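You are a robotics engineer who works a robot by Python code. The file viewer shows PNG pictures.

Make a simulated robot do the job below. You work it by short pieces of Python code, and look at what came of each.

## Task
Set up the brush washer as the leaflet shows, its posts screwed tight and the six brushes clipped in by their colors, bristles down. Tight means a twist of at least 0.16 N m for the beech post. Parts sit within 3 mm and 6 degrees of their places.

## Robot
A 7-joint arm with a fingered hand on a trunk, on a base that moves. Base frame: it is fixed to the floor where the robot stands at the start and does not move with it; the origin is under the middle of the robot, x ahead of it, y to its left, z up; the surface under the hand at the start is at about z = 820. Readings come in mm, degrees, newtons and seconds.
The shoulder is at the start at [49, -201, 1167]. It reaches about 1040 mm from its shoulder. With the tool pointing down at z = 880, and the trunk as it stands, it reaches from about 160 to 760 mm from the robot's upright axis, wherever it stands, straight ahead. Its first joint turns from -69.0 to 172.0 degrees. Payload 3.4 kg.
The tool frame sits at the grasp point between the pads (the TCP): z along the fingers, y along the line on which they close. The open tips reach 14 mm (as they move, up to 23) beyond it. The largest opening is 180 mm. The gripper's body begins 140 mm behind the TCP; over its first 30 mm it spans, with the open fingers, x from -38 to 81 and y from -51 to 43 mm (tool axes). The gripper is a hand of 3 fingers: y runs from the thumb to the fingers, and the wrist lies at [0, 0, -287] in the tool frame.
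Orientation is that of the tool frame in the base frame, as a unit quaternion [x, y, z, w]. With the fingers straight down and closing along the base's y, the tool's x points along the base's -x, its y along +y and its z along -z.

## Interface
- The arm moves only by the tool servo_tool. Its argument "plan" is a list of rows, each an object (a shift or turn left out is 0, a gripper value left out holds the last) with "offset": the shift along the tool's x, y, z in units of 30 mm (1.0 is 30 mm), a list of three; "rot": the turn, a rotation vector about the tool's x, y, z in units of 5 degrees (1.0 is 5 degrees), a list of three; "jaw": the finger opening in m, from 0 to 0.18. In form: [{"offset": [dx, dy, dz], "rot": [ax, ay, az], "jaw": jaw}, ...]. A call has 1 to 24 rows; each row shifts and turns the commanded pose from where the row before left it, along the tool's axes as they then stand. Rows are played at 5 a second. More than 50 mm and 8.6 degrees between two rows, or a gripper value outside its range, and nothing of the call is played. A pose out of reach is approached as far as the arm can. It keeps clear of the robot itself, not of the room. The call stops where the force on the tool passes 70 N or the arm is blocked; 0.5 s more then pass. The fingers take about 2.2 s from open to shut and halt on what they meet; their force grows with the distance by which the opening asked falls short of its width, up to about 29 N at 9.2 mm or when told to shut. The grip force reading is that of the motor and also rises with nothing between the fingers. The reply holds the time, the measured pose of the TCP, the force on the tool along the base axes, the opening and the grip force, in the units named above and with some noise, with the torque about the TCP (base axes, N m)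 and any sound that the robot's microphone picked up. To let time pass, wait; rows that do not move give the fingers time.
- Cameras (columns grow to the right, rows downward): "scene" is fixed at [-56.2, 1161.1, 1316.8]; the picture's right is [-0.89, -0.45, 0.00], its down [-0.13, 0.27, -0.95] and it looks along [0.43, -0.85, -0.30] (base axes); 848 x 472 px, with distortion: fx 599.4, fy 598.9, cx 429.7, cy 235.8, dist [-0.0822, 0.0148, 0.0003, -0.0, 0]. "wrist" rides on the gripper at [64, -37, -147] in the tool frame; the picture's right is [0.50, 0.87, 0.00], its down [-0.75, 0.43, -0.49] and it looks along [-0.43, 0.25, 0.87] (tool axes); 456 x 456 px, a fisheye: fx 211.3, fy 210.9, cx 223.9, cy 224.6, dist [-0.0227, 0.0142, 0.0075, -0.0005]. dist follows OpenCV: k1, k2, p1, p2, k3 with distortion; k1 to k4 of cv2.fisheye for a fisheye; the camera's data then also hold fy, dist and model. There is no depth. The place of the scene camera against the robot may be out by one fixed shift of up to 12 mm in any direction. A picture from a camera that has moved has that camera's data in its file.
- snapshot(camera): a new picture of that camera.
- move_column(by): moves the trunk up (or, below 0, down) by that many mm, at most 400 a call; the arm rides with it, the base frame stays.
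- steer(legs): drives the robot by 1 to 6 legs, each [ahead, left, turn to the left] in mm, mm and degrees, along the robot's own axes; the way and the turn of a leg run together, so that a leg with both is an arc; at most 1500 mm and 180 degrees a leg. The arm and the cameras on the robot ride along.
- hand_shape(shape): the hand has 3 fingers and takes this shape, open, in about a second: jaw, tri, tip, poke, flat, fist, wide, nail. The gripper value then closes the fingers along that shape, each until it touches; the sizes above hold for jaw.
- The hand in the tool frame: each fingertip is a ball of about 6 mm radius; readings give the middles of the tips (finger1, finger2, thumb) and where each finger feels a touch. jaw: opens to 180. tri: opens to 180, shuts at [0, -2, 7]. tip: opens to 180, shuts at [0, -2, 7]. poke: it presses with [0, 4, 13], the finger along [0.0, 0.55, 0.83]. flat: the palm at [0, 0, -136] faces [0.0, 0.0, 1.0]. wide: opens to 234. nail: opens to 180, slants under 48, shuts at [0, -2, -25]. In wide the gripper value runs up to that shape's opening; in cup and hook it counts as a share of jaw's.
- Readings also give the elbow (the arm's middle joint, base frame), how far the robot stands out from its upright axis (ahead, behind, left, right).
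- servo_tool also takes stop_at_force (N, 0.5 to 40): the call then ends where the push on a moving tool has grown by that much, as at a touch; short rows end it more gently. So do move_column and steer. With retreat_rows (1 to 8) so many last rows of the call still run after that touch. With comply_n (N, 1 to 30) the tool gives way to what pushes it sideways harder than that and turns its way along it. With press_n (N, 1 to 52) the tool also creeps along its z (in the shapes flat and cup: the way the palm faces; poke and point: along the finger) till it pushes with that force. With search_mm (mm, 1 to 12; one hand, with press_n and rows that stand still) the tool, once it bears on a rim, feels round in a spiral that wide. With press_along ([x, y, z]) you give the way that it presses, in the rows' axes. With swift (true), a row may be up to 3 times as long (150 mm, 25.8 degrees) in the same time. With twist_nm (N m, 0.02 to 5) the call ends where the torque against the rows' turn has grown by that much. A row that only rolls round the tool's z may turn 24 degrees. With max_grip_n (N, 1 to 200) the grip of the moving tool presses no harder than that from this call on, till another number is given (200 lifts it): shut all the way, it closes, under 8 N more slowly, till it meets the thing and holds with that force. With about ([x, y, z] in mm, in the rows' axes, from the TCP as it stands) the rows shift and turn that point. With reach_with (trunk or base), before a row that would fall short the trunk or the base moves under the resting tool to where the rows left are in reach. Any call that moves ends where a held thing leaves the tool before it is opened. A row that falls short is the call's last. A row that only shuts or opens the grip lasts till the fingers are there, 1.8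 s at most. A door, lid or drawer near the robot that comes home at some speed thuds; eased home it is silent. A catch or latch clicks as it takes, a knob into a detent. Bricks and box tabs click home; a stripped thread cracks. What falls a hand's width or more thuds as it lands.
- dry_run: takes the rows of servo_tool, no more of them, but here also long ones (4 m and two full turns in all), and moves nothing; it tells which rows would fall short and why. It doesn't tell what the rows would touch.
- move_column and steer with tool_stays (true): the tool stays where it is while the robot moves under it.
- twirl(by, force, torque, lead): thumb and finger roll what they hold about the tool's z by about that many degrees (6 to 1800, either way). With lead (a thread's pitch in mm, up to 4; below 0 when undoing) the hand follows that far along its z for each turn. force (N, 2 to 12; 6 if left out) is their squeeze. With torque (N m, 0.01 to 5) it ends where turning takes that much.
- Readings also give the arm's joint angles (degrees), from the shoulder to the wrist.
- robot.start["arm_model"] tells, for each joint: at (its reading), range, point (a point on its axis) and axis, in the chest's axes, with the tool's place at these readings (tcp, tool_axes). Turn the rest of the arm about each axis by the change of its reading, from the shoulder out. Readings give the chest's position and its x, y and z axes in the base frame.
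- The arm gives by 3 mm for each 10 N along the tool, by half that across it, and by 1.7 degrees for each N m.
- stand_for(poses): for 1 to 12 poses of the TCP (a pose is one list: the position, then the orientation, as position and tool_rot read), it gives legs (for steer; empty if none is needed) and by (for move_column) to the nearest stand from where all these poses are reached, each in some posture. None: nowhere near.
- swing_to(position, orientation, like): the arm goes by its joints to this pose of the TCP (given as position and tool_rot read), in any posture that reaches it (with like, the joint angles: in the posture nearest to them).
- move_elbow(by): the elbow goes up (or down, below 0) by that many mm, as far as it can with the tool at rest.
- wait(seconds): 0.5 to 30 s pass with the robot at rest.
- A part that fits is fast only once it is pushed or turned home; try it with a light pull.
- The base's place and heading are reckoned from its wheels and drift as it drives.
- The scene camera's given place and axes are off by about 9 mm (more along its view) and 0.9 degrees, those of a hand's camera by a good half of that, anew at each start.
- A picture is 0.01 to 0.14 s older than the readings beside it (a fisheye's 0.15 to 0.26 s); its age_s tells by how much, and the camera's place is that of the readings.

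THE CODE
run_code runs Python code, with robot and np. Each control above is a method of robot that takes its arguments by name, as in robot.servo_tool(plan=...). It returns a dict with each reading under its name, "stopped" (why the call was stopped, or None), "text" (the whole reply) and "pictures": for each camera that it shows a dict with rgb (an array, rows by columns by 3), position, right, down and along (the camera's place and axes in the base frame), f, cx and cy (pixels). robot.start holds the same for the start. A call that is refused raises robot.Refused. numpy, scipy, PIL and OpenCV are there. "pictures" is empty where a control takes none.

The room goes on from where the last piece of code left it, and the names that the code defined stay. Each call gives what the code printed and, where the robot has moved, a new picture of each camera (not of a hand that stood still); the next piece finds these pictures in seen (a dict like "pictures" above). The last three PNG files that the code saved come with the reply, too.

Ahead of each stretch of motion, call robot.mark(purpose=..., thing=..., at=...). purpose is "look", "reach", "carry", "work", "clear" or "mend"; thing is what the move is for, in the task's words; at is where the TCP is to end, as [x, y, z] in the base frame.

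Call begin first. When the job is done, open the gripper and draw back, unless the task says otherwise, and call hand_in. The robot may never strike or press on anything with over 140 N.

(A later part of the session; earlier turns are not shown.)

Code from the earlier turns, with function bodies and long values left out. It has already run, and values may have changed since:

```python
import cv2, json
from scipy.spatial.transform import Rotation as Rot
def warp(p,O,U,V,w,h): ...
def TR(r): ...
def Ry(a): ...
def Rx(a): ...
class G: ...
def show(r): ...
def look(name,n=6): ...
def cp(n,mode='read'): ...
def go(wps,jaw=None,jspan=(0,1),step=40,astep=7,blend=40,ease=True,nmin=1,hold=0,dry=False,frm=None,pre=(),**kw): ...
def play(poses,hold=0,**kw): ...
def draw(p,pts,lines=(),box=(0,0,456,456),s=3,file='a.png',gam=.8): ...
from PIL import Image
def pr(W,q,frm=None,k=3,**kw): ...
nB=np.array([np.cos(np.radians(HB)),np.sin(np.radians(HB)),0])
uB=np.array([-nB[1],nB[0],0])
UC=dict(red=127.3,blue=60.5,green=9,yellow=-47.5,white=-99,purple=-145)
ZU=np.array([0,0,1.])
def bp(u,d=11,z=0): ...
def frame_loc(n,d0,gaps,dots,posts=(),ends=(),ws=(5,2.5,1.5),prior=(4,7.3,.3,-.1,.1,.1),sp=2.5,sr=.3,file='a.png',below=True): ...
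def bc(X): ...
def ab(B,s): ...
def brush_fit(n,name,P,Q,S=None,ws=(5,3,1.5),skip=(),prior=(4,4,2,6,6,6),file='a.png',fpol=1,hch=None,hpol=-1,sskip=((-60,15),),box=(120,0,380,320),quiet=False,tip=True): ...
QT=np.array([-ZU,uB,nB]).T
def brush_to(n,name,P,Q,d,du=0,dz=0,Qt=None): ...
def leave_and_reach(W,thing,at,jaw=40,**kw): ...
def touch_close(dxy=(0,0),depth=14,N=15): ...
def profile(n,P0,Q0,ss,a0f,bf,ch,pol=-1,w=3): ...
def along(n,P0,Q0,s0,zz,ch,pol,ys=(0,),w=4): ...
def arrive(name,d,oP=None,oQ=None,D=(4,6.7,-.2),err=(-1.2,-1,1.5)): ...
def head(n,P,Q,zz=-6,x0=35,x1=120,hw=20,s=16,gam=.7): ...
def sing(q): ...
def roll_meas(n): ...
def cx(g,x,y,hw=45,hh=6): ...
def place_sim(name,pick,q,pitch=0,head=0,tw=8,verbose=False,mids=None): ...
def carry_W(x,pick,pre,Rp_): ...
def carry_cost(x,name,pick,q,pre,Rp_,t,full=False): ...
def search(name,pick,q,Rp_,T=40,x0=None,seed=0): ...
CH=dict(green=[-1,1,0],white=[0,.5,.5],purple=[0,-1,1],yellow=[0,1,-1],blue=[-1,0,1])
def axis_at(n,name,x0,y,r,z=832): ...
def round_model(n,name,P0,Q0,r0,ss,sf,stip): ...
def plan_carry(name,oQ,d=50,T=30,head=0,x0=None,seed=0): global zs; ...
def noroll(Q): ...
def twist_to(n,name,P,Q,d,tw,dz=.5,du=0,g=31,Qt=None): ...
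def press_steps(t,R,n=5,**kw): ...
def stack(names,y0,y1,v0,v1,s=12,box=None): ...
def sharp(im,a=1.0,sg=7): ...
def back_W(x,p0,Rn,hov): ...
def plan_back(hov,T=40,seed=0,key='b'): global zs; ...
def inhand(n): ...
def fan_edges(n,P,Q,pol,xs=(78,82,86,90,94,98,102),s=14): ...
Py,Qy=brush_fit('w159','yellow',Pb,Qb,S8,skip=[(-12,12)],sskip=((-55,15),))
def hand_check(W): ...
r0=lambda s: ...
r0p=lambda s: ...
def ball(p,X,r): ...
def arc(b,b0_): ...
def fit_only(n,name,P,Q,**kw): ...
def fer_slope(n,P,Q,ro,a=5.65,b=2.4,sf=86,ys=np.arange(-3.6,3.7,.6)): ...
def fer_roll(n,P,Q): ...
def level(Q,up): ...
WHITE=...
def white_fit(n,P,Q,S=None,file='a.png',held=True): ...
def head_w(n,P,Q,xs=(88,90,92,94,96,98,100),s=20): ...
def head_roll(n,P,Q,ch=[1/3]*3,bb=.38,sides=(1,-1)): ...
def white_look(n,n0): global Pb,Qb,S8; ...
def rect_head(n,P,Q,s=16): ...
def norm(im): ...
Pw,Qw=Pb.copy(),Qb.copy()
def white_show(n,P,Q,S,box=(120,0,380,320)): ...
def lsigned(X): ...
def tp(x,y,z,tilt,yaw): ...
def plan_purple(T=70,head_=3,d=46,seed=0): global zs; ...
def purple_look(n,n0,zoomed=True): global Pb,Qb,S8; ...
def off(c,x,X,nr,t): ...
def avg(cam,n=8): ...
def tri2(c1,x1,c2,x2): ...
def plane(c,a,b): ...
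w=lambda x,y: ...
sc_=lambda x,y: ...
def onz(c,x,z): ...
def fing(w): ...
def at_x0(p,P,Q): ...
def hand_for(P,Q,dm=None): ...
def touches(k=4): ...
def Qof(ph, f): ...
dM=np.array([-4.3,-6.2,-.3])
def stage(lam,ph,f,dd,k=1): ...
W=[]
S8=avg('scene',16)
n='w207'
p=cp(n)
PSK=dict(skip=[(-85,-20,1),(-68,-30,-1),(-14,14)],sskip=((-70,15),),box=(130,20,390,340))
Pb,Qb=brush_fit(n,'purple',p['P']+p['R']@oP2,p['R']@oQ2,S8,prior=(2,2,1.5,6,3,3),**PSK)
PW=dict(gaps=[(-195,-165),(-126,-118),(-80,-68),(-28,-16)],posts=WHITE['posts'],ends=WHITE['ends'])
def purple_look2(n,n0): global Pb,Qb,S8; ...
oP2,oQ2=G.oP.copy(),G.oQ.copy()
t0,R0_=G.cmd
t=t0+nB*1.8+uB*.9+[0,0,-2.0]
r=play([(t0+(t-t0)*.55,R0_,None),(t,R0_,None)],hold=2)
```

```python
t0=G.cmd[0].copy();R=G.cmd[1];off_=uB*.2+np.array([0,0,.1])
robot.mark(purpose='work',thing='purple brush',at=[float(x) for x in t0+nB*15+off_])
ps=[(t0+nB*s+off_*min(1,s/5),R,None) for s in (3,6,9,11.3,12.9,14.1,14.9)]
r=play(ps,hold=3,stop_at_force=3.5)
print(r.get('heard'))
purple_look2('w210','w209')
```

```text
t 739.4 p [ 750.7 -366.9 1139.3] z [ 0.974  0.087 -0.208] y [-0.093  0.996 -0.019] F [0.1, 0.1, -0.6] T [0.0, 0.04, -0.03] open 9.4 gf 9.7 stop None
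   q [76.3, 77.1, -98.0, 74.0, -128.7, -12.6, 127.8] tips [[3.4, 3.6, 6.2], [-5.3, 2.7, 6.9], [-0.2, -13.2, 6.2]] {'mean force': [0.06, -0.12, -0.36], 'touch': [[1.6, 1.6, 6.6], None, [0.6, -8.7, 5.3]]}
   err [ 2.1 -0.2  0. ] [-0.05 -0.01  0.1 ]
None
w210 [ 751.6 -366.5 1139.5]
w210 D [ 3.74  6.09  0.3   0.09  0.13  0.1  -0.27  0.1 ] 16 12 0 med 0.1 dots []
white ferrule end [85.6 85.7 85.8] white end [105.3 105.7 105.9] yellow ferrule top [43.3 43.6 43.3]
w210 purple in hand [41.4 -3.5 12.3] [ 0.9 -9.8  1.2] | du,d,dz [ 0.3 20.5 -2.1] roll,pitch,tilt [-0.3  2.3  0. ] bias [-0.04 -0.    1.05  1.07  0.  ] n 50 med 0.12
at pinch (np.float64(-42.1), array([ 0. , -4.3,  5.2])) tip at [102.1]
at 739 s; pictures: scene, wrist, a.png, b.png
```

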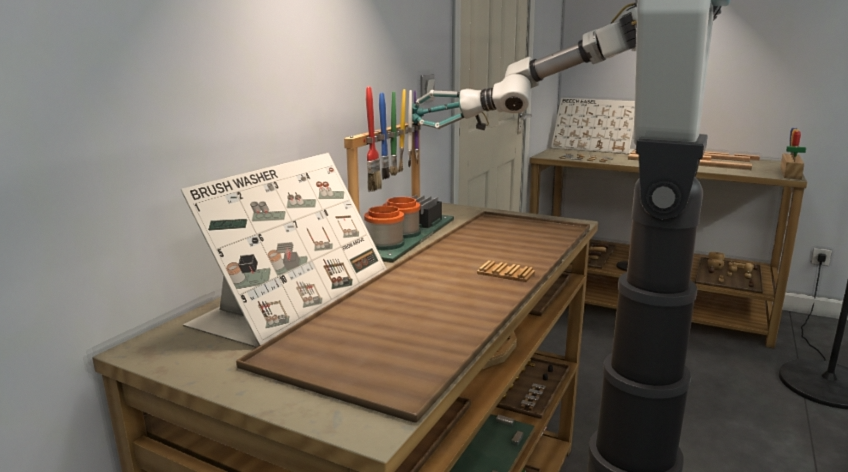

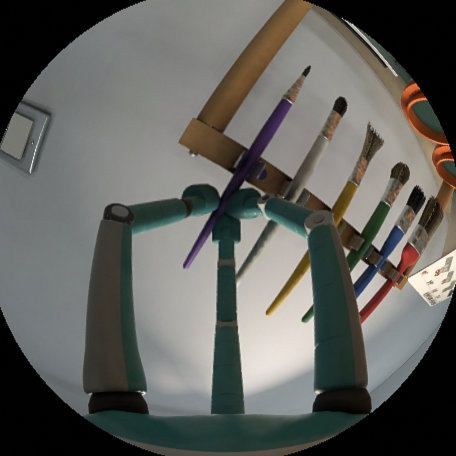

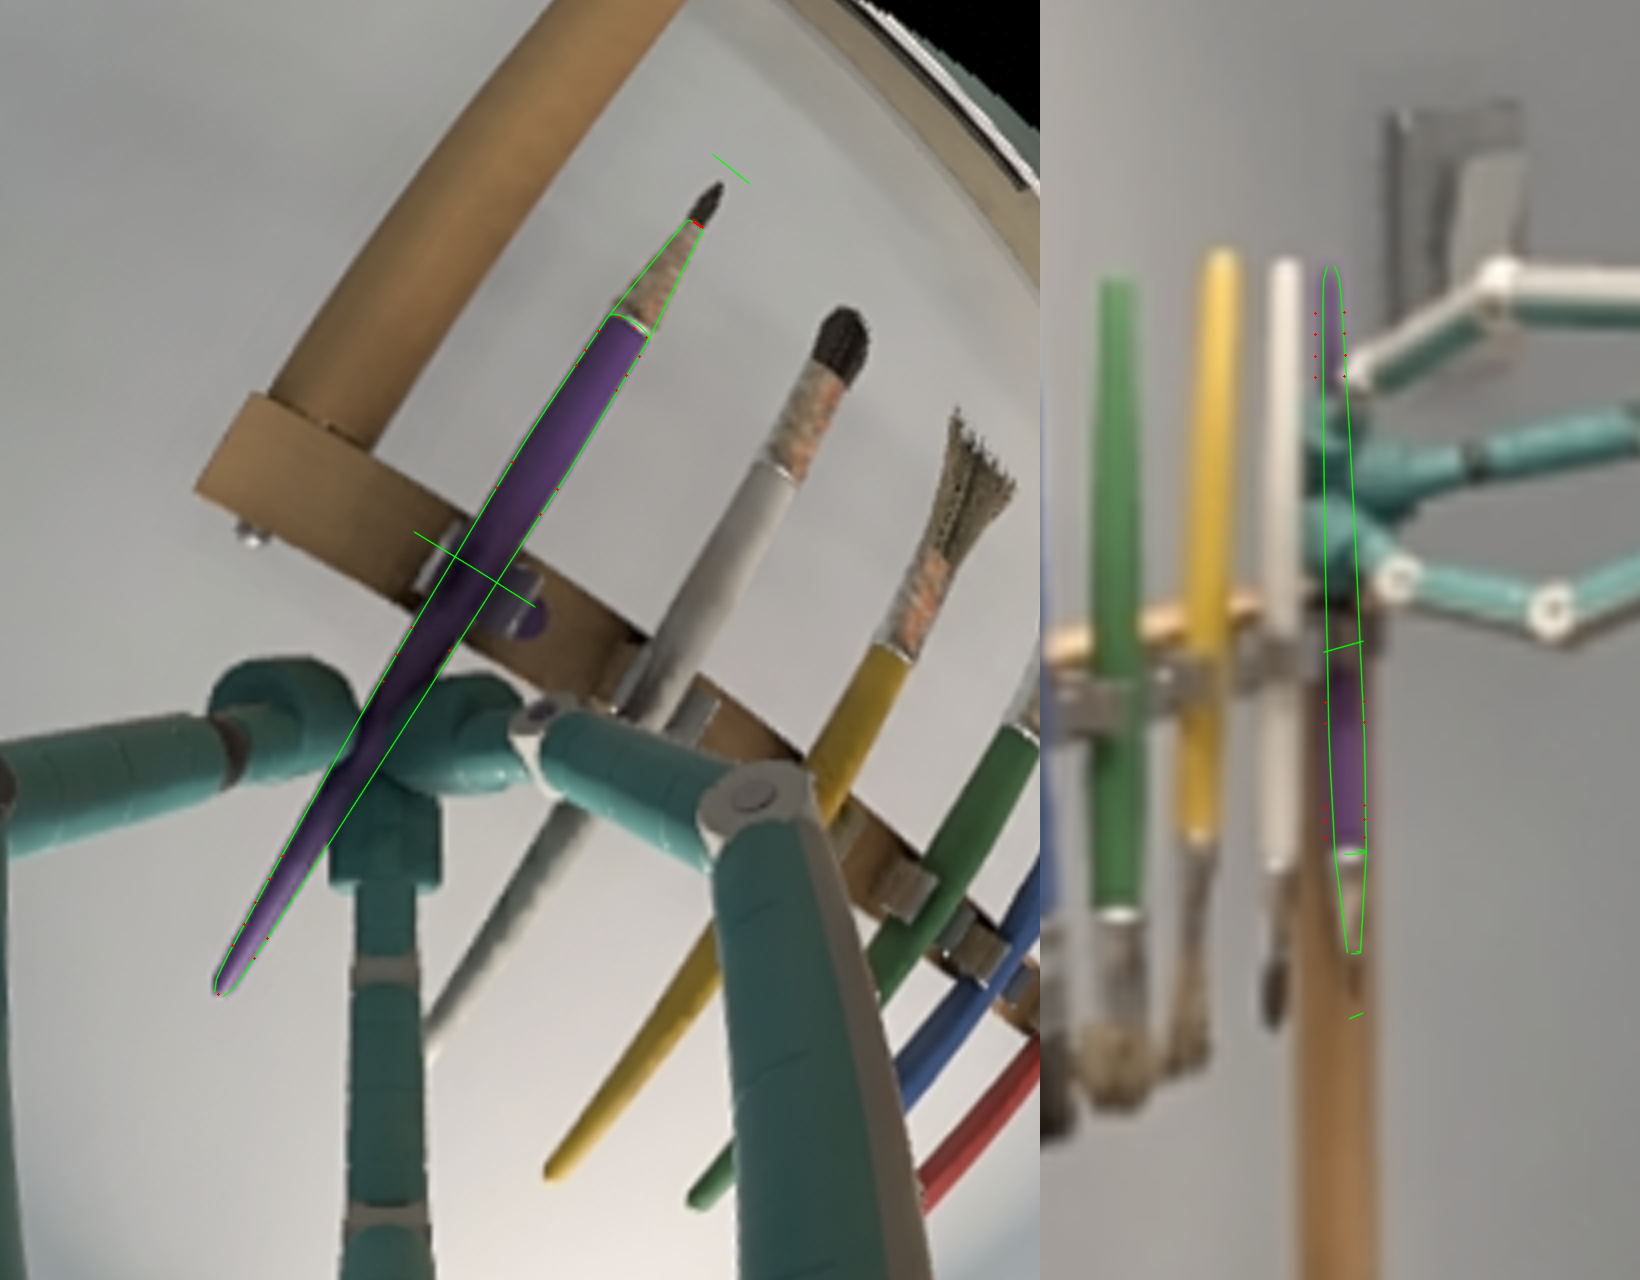

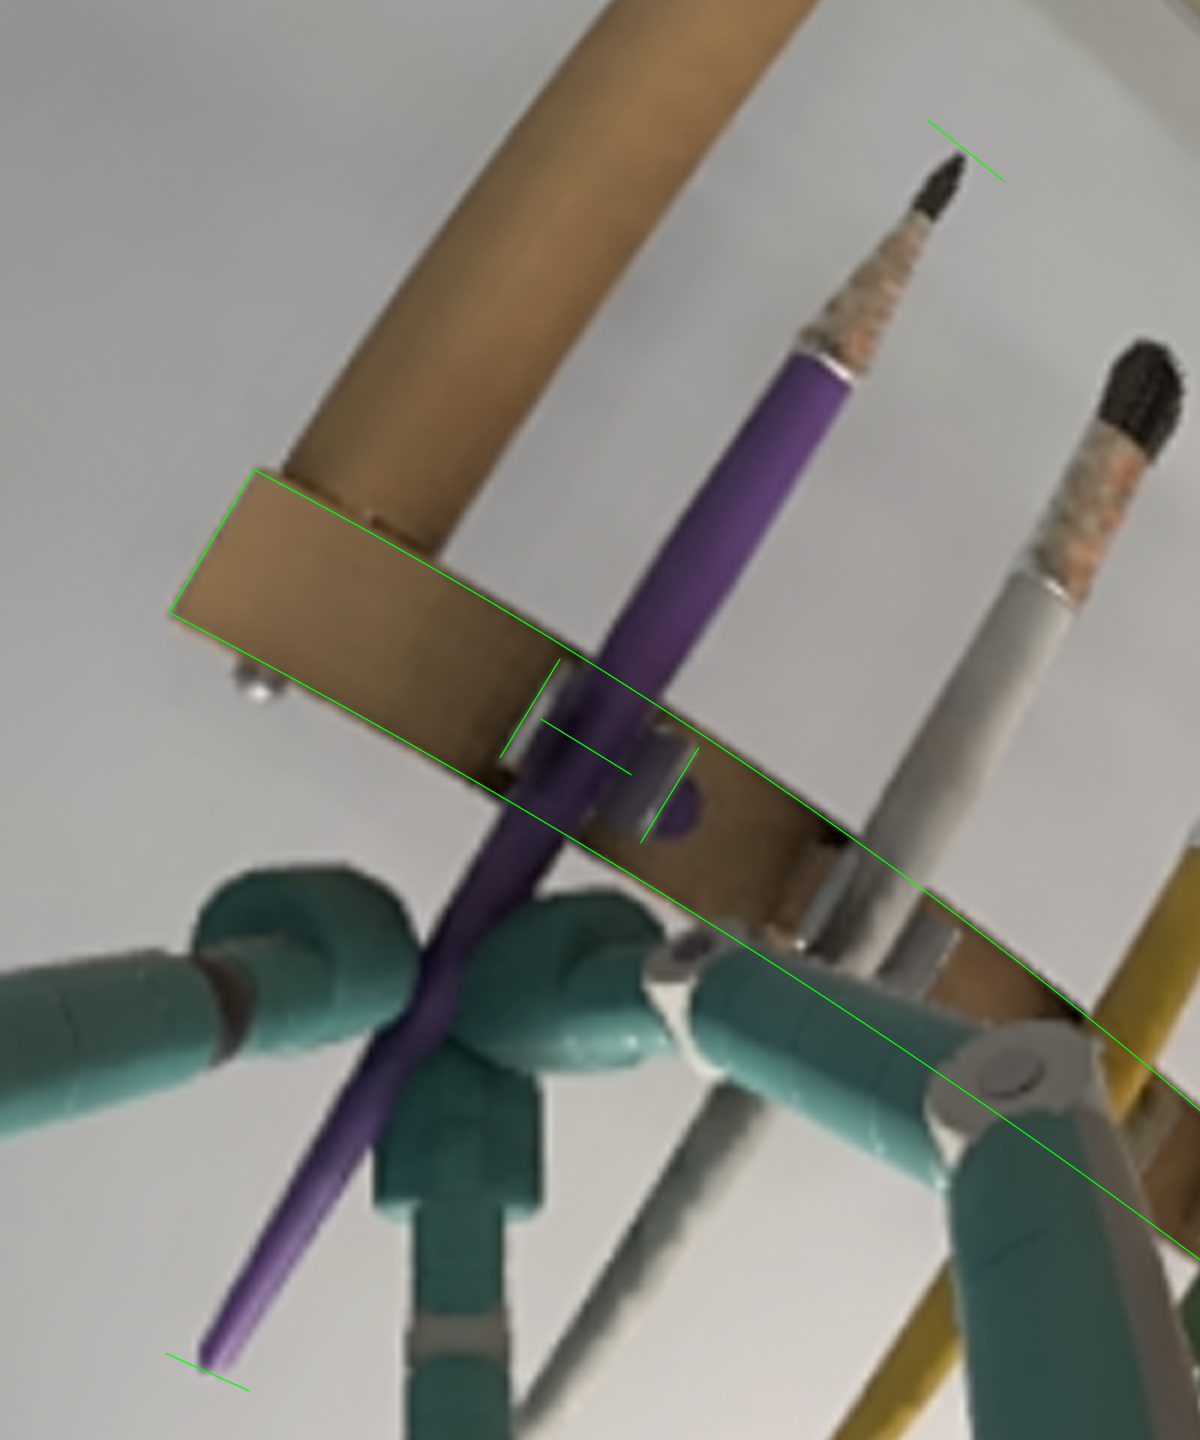

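```python
oP3,oQ3=G.oP.copy(),G.oQ.copy();Pb3,Qb3=Pb.copy(),Qb.copy()
PP={}
o,Qo=np.array([-36.3,-3.1,-27.]),np.eye(3)
for i in range(183,196):
    n='w%d'%i;p=cp(n)
    P,Q=brush_fit(n,'purple',p['P']+p['R']@o,p['R']@Qo,None,skip=[(10,48,-1),(-10,58,1)],file=None,quiet=True,prior=(2,2,.6,.1,4,4));PP[n]=(P,Q)
    Qo=G.oQ.copy();o=np.array([0,-3.1,-26.])-Qo[:,0]*36.2
for n in('w207','w208','w209','w210'):
    p=cp(n);PP[n]=brush_fit(n,'purple',p['P']+p['R']@oP2,p['R']@oQ2,None,skip=PSK['skip'],file=None,quiet=True,prior=(2,2,1,.1,3,3))
G.oP,G.oQ=oP3,oQ3
def rectb(n,s=14,a=52,b=108,hw=7):
    P,Q=PP[n];p=cp(n);v=P+Q[:,0]*75-p['position'];side=np.cross(v,Q[:,0]);side/=np.linalg.norm(side)
    return warp(p,P+Q[:,0]*a-side*hw,Q[:,0]/s,side/s,(b-a)*s,2*hw*s)
ims=[]
for n in PP:
    im=np.clip(255*(rectb(n)/190.)**.85,0,255).astype(np.uint8).copy();cv2.putText(im,n,(600,20),0,.7,(0,255,0),2);ims.append(im)
if len(ims)%2: ims.append(ims[-1]*0)
h=len(ims)//2
Image.fromarray(np.concatenate([np.concatenate(ims[:h],0),np.concatenate(ims[h:],0)],1)).save('a.png')
```

```text
at 739 s; pictures: a.png
```

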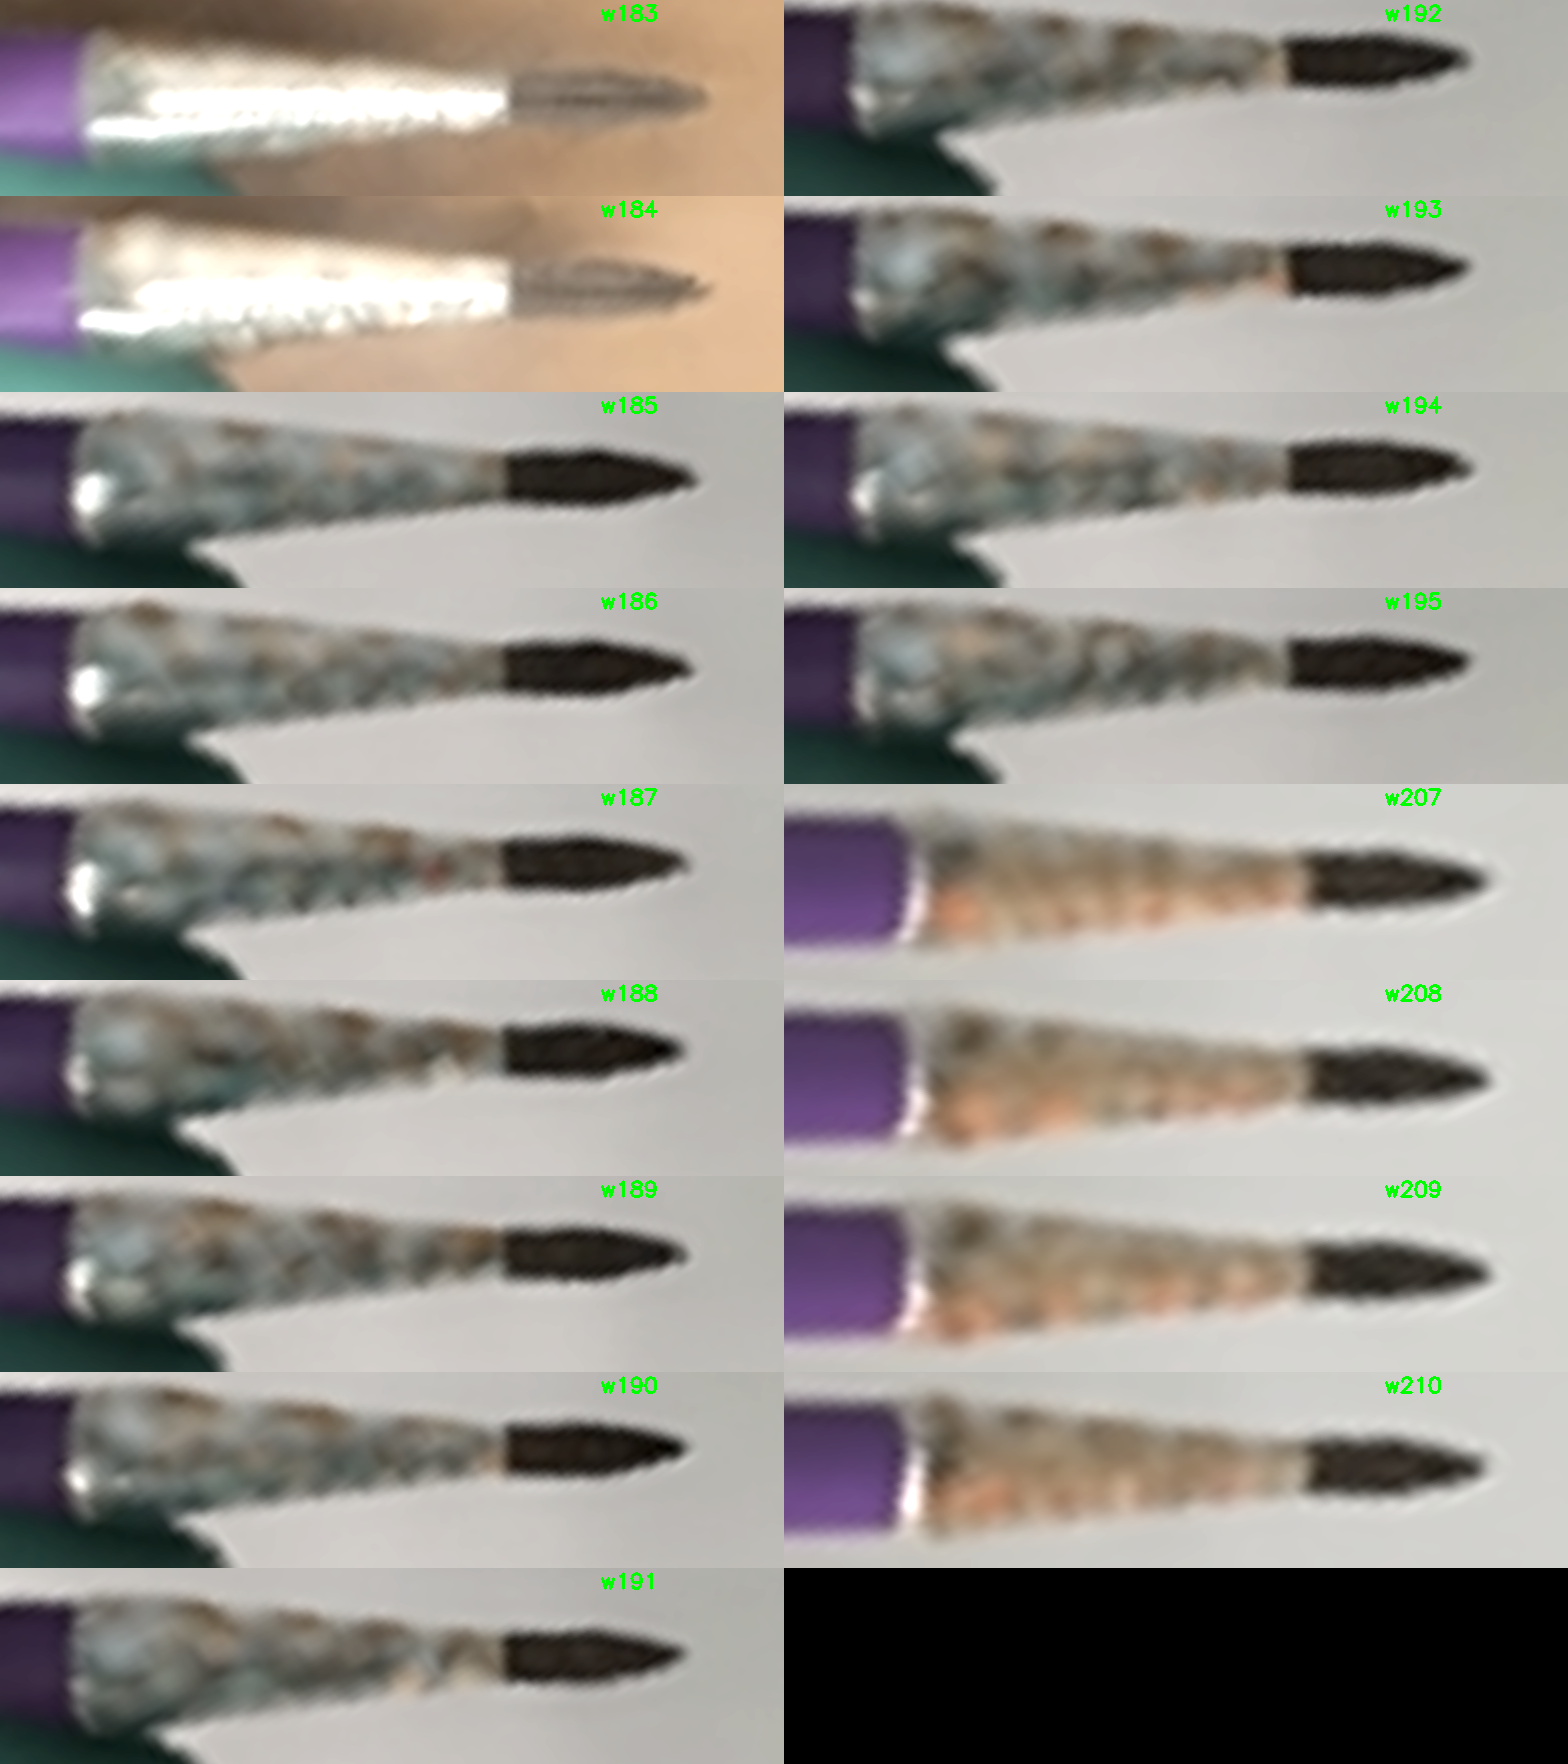

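```python
oP2,oQ2=oP3.copy(),oQ3.copy();Pb,Qb=Pb3.copy(),Qb3.copy()
def swing(n,yaw,dp=0,du=0,dd=0,dz=0,k=6):
    # turn the hand about the brush's middle: yaw about the upright, dp about the beam's line
    p=cp(n);t0,R0_=G.cmd;C=t0+(Pb-p['P']);o=[]
    for f in np.linspace(0,1,k+1)[1:]:
        d_=Rot.from_rotvec(ZU*np.radians(yaw*f)).as_matrix()@Rot.from_rotvec(uB*np.radians(dp*f)).as_matrix()
        o.append((C+d_@(t0-C)+(uB*du-nB*dd+ZU*dz)*f,d_@R0_,None))
    return o
ps=swing('w210',-11,dp=-1.6,dd=.3,k=7)
zs=G.last['chest position'][2]
q,f_=pr([a[:2] for a in swing('w210',-25,dp=-1.6,k=5)],np.array(G.last['joint angles']),k=2,step=10,astep=2.5,blend=0)
robot.mark(purpose='mend',thing='purple brush',at=[float(x) for x in ps[-1][0]])
r=play(ps,hold=2,stop_at_force=2.8)
print(r.get('heard'))
purple_look2('w211','w210');oP2,oQ2=G.oP.copy(),G.oQ.copy()
```

```text
[ 749. -367. 1139.] [  73.   76.  -96.   73. -125.  -13.  125.]
   [ 749. -366. 1139.] [ 59.  76. -83.  74. -98. -12.  96.]
   [ 749. -366. 1139.] [ 54.  76. -82.  78. -67. -18.  66.]
   [ 749. -366. 1139.] [ 55.  75. -85.  82. -49. -26.  50.]
   [ 749. -365. 1139.] [ 56.  74. -87.  86. -39. -34.  40.]
   [ 749. -365. 1139.] [ 56.  72. -88.  88. -32. -40.  35.]
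   [ 749. -365. 1139.] [ 56.  72. -89.  88. -31. -41.  34.]
12 err 0.24 margin [94. 70. 49. 56. 35. 74. 44.] max step [ 7.  1.  7.  2. 17.  4. 17.]
t 741.4 p [ 748.8 -367.3 1137.5] z [ 0.979 -0.105 -0.173] y [ 0.104  0.995 -0.015] F [0.5, 0.7, -0.8] T [0.01, -0.02, -0.01] open 9.3 gf 10.3 stop None
   q [50.5, 75.9, -78.2, 79.9, -65.1, -20.4, 62.3] tips [[3.4, 3.6, 6.2], [-5.3, 2.7, 6.9], [-0.2, -13.2, 6.2]] {'mean force': [0.08, -0.31, 0.22], 'touch': [[1.0, 1.7, 5.8], None, [-0.2, -9.3, 6.0]]}
   err [ 0.9 -1.4 -1.7] [ 0.16 -0.47 -0.14]
None
w211 [ 748.6 -366.6 1138.1]
w211 D [ 4.11  6.53  1.63  0.2  -0.05  0.1   0.2   0.1 ] 25 12 0 med 0.28 dots []
white ferrule end [84.3 84.5 84.6] white end [104.3 104.4 104.6] yellow ferrule top [42.7 42.7 42.6]
w211 purple in hand [40.5 -3.1 12.8] [ 2.2 -9.9  1.7] | du,d,dz [ 0.4 21.3 -1.4] roll,pitch,tilt [12.1 -0.1  0.9] bias [-0.08 -0.   -0.31  1.25  0.  ] n 48 med 0.09
at pinch (np.float64(-41.1), array([ 0. , -4.2,  5.7])) tip at [102.3]
at 741 s; pictures: scene, wrist, a.png, b.png
```

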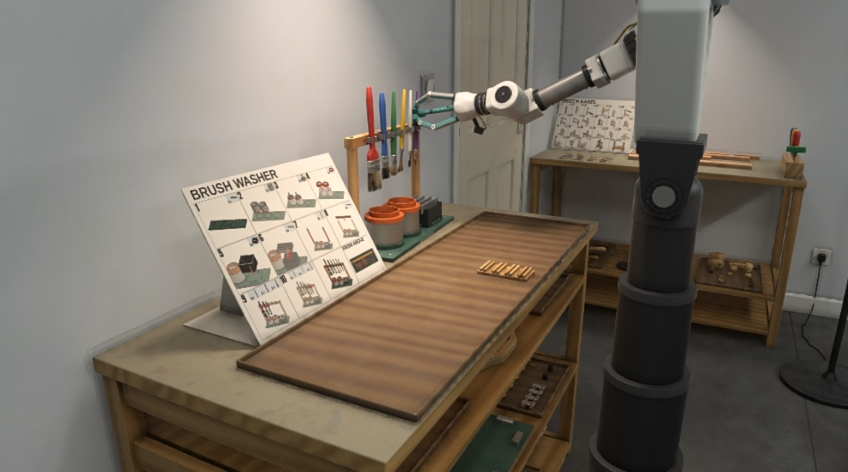

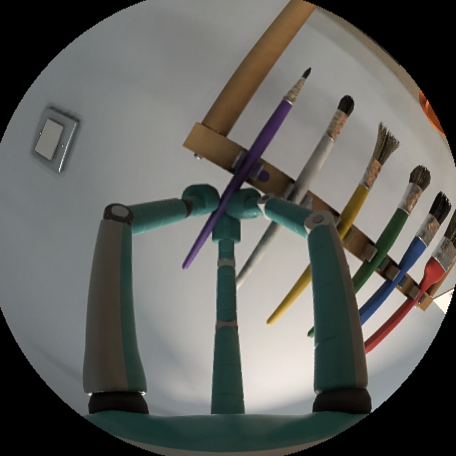

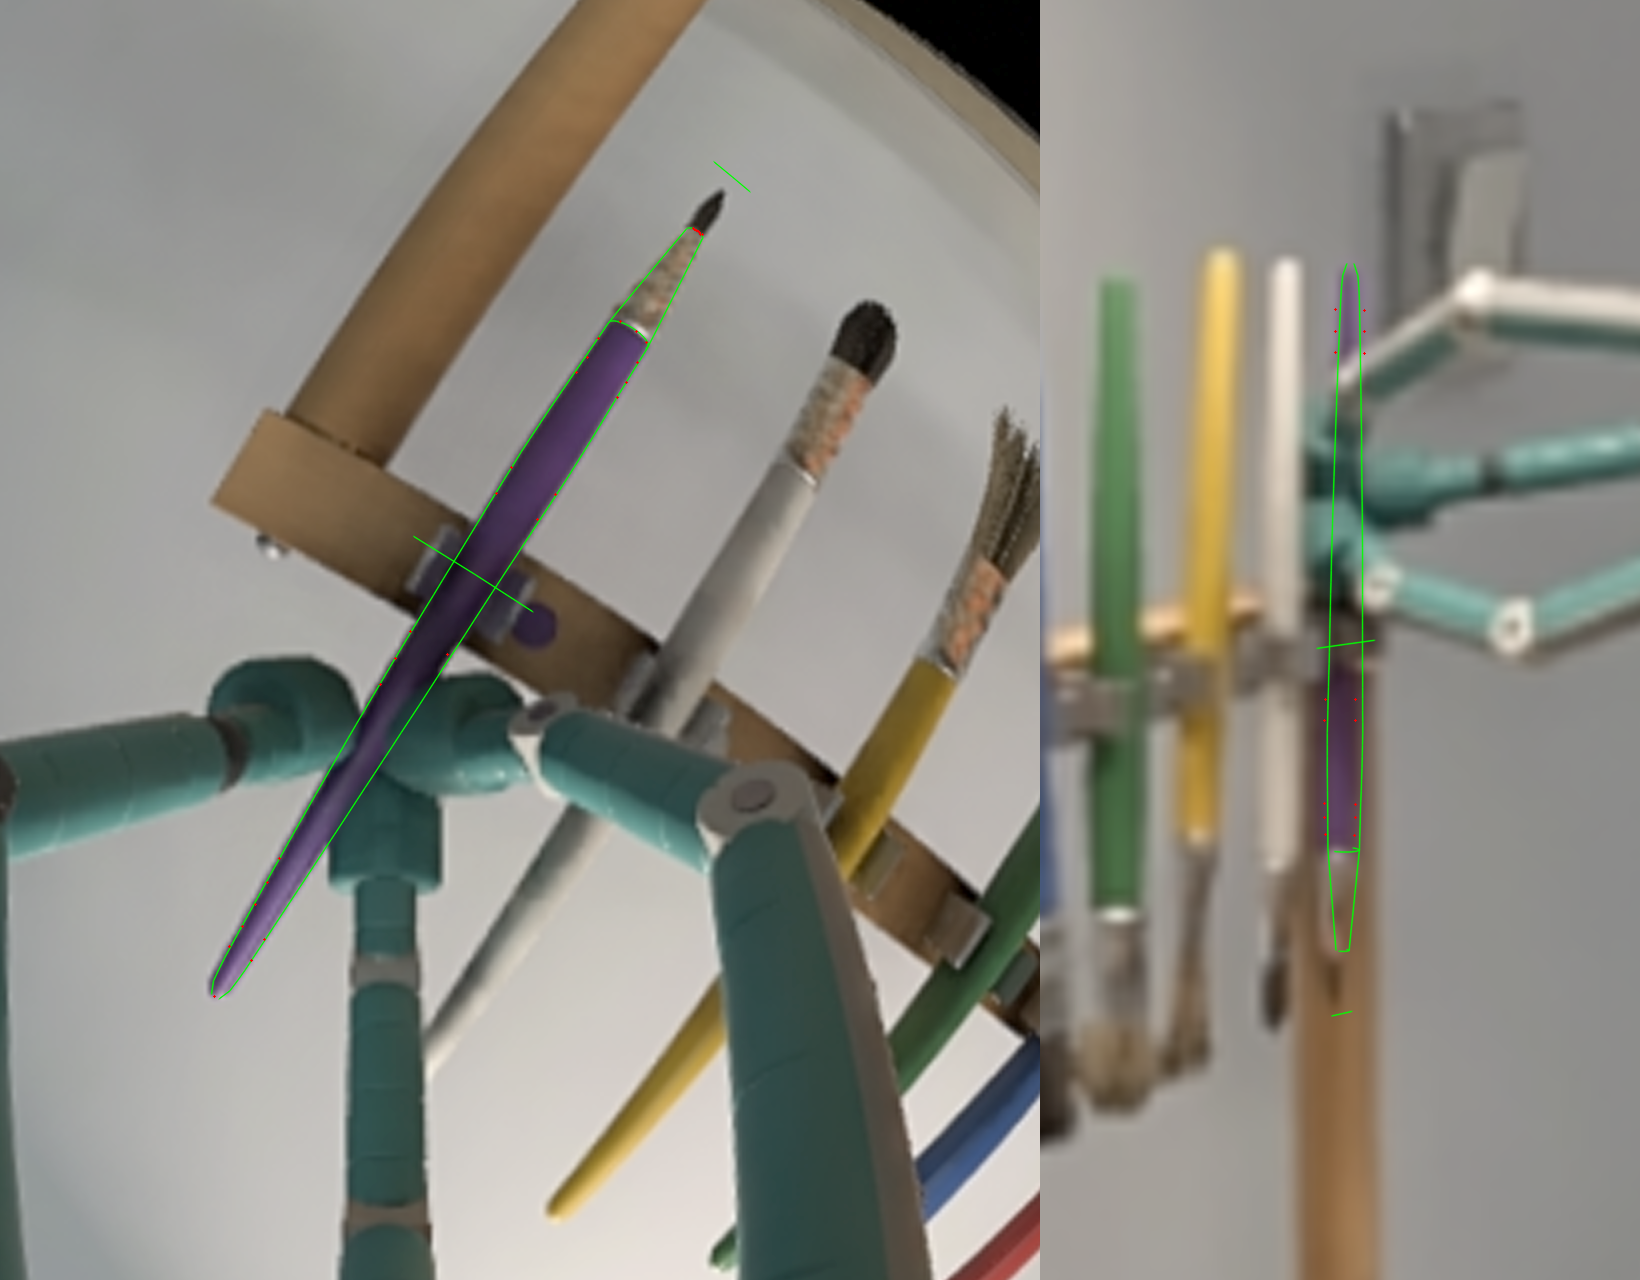

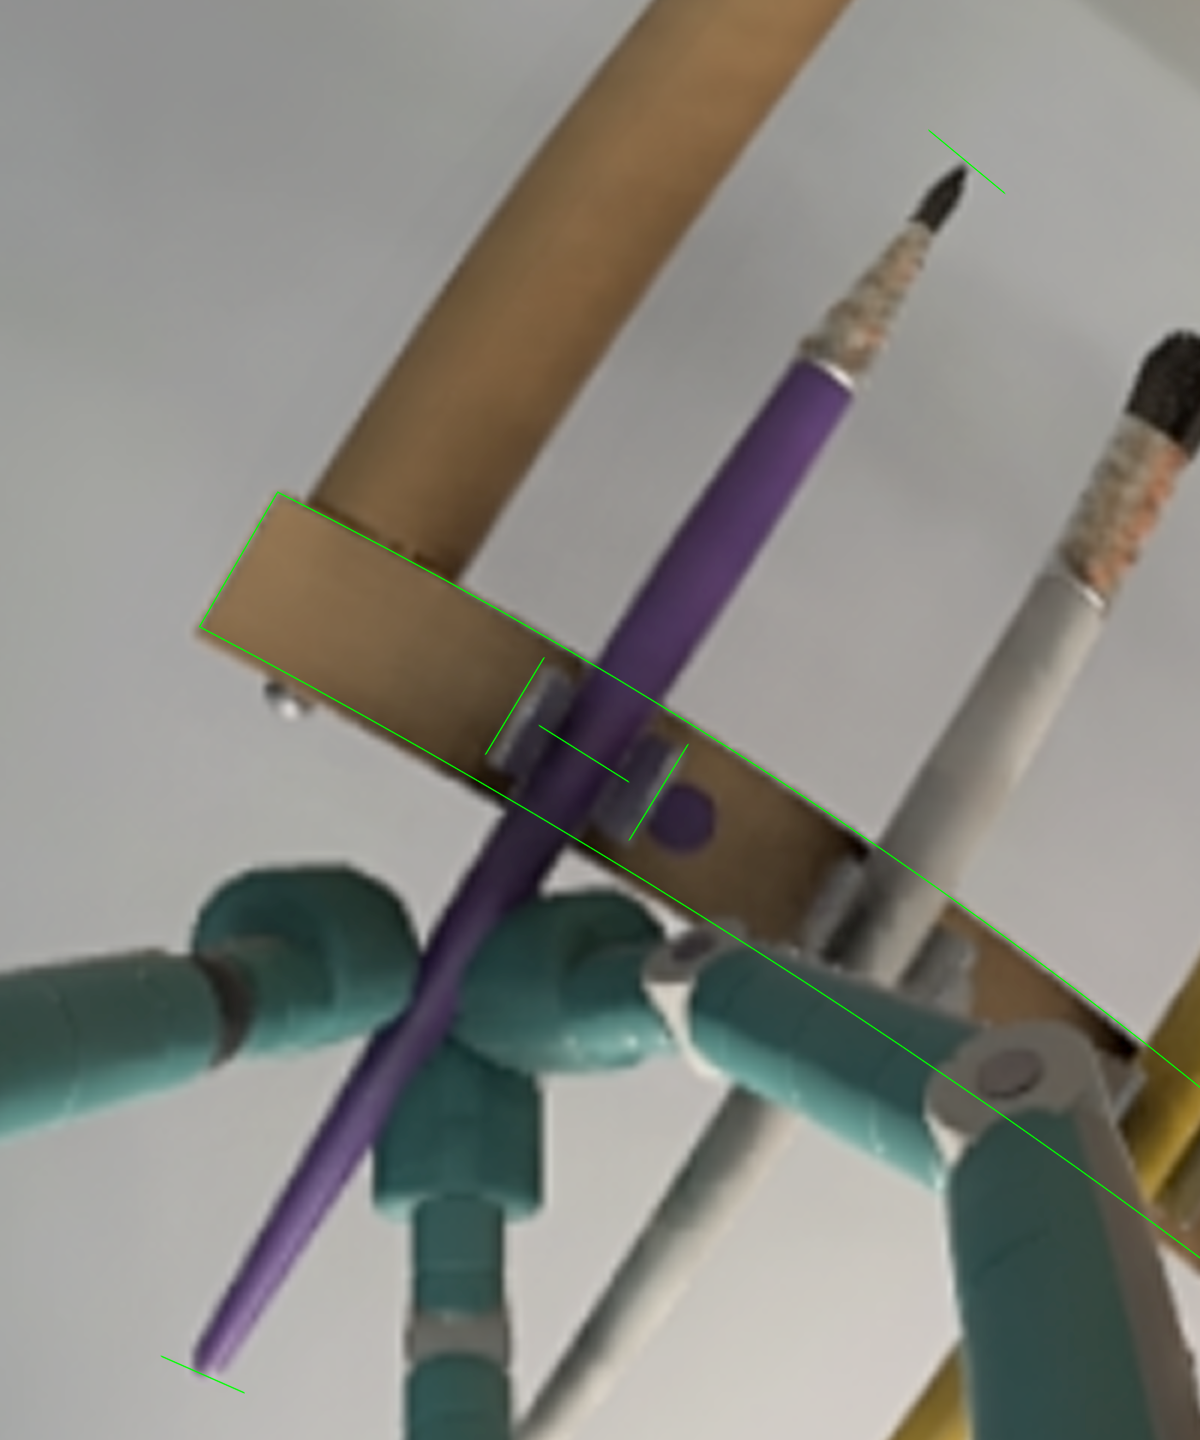

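```python
ps=swing('w211',-13,dp=0,dd=-.3,dz=.5,k=7)
t1,R1,_=ps[-1];yh=R1[:,1]*[1,1,0]
ps+=[(t1+yh*s_,R1,None) for s_ in(.5,1.0,1.5)]
robot.mark(purpose='work',thing='purple brush',at=[float(x) for x in ps[-1][0]])
r=play(ps,hold=3,stop_at_force=2.8)
print(r.get('heard'))
PW['gaps']=[(-196,-162),(-124,-116)]
purple_look2('w212','w210');oP2,oQ2=G.oP.copy(),G.oQ.copy()
F=np.array(r['mean force']);print('push',-F@nB,'lateral',F@uB)
```

```text
t 744.2 p [ 749.6 -363.5 1139.5] z [ 0.928 -0.326 -0.179] y [ 0.329  0.944 -0.016] F [0.3, -0.7, 0.8] T [-0.03, 0.0, 0.02] open 9.4 gf 10.1 stop None
   q [52.8, 72.0, -83.7, 89.6, -31.5, -41.3, 31.9] tips [[3.4, 3.6, 6.2], [-5.3, 2.7, 6.9], [0.0, -13.7, 6.4]] {'mean force': [-0.16, -0.16, 0.46], 'touch': [[1.6, 0.6, 5.9], None, [0.5, -9.1, 5.9]]}
   err [-0.1 -0.1 -0.2] [ 0.09 -0.14 -0.4 ]
None
w212 [ 750.1 -363.9 1140. ]
w212 D [ 3.77  6.47  0.76 -0.01  0.06  0.07  0.05  0.07] 17 12 0 med 0.12 dots []
white ferrule end [85.7 85.9 86. ] white end [105.8 106.  106. ] yellow ferrule top [43.7 44.  44. ]
w212 purple in hand [41.1 -4.3 13. ] [  0.9 -11.1   0.6] | du,d,dz [ 1.2 22.2 -0.9] roll,pitch,tilt [24.1 -0.7 -0.6] bias [-0.11 -0.   -0.28  1.78  0.  ] n 46 med 0.09
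at pinch (np.float64(-41.9), array([ 0. , -4.7,  4.9])) tip at [102.6]
push 0.17105597097302458 lateral -0.14812108153289918
at 744 s; pictures: scene, wrist, a.png, b.png
```

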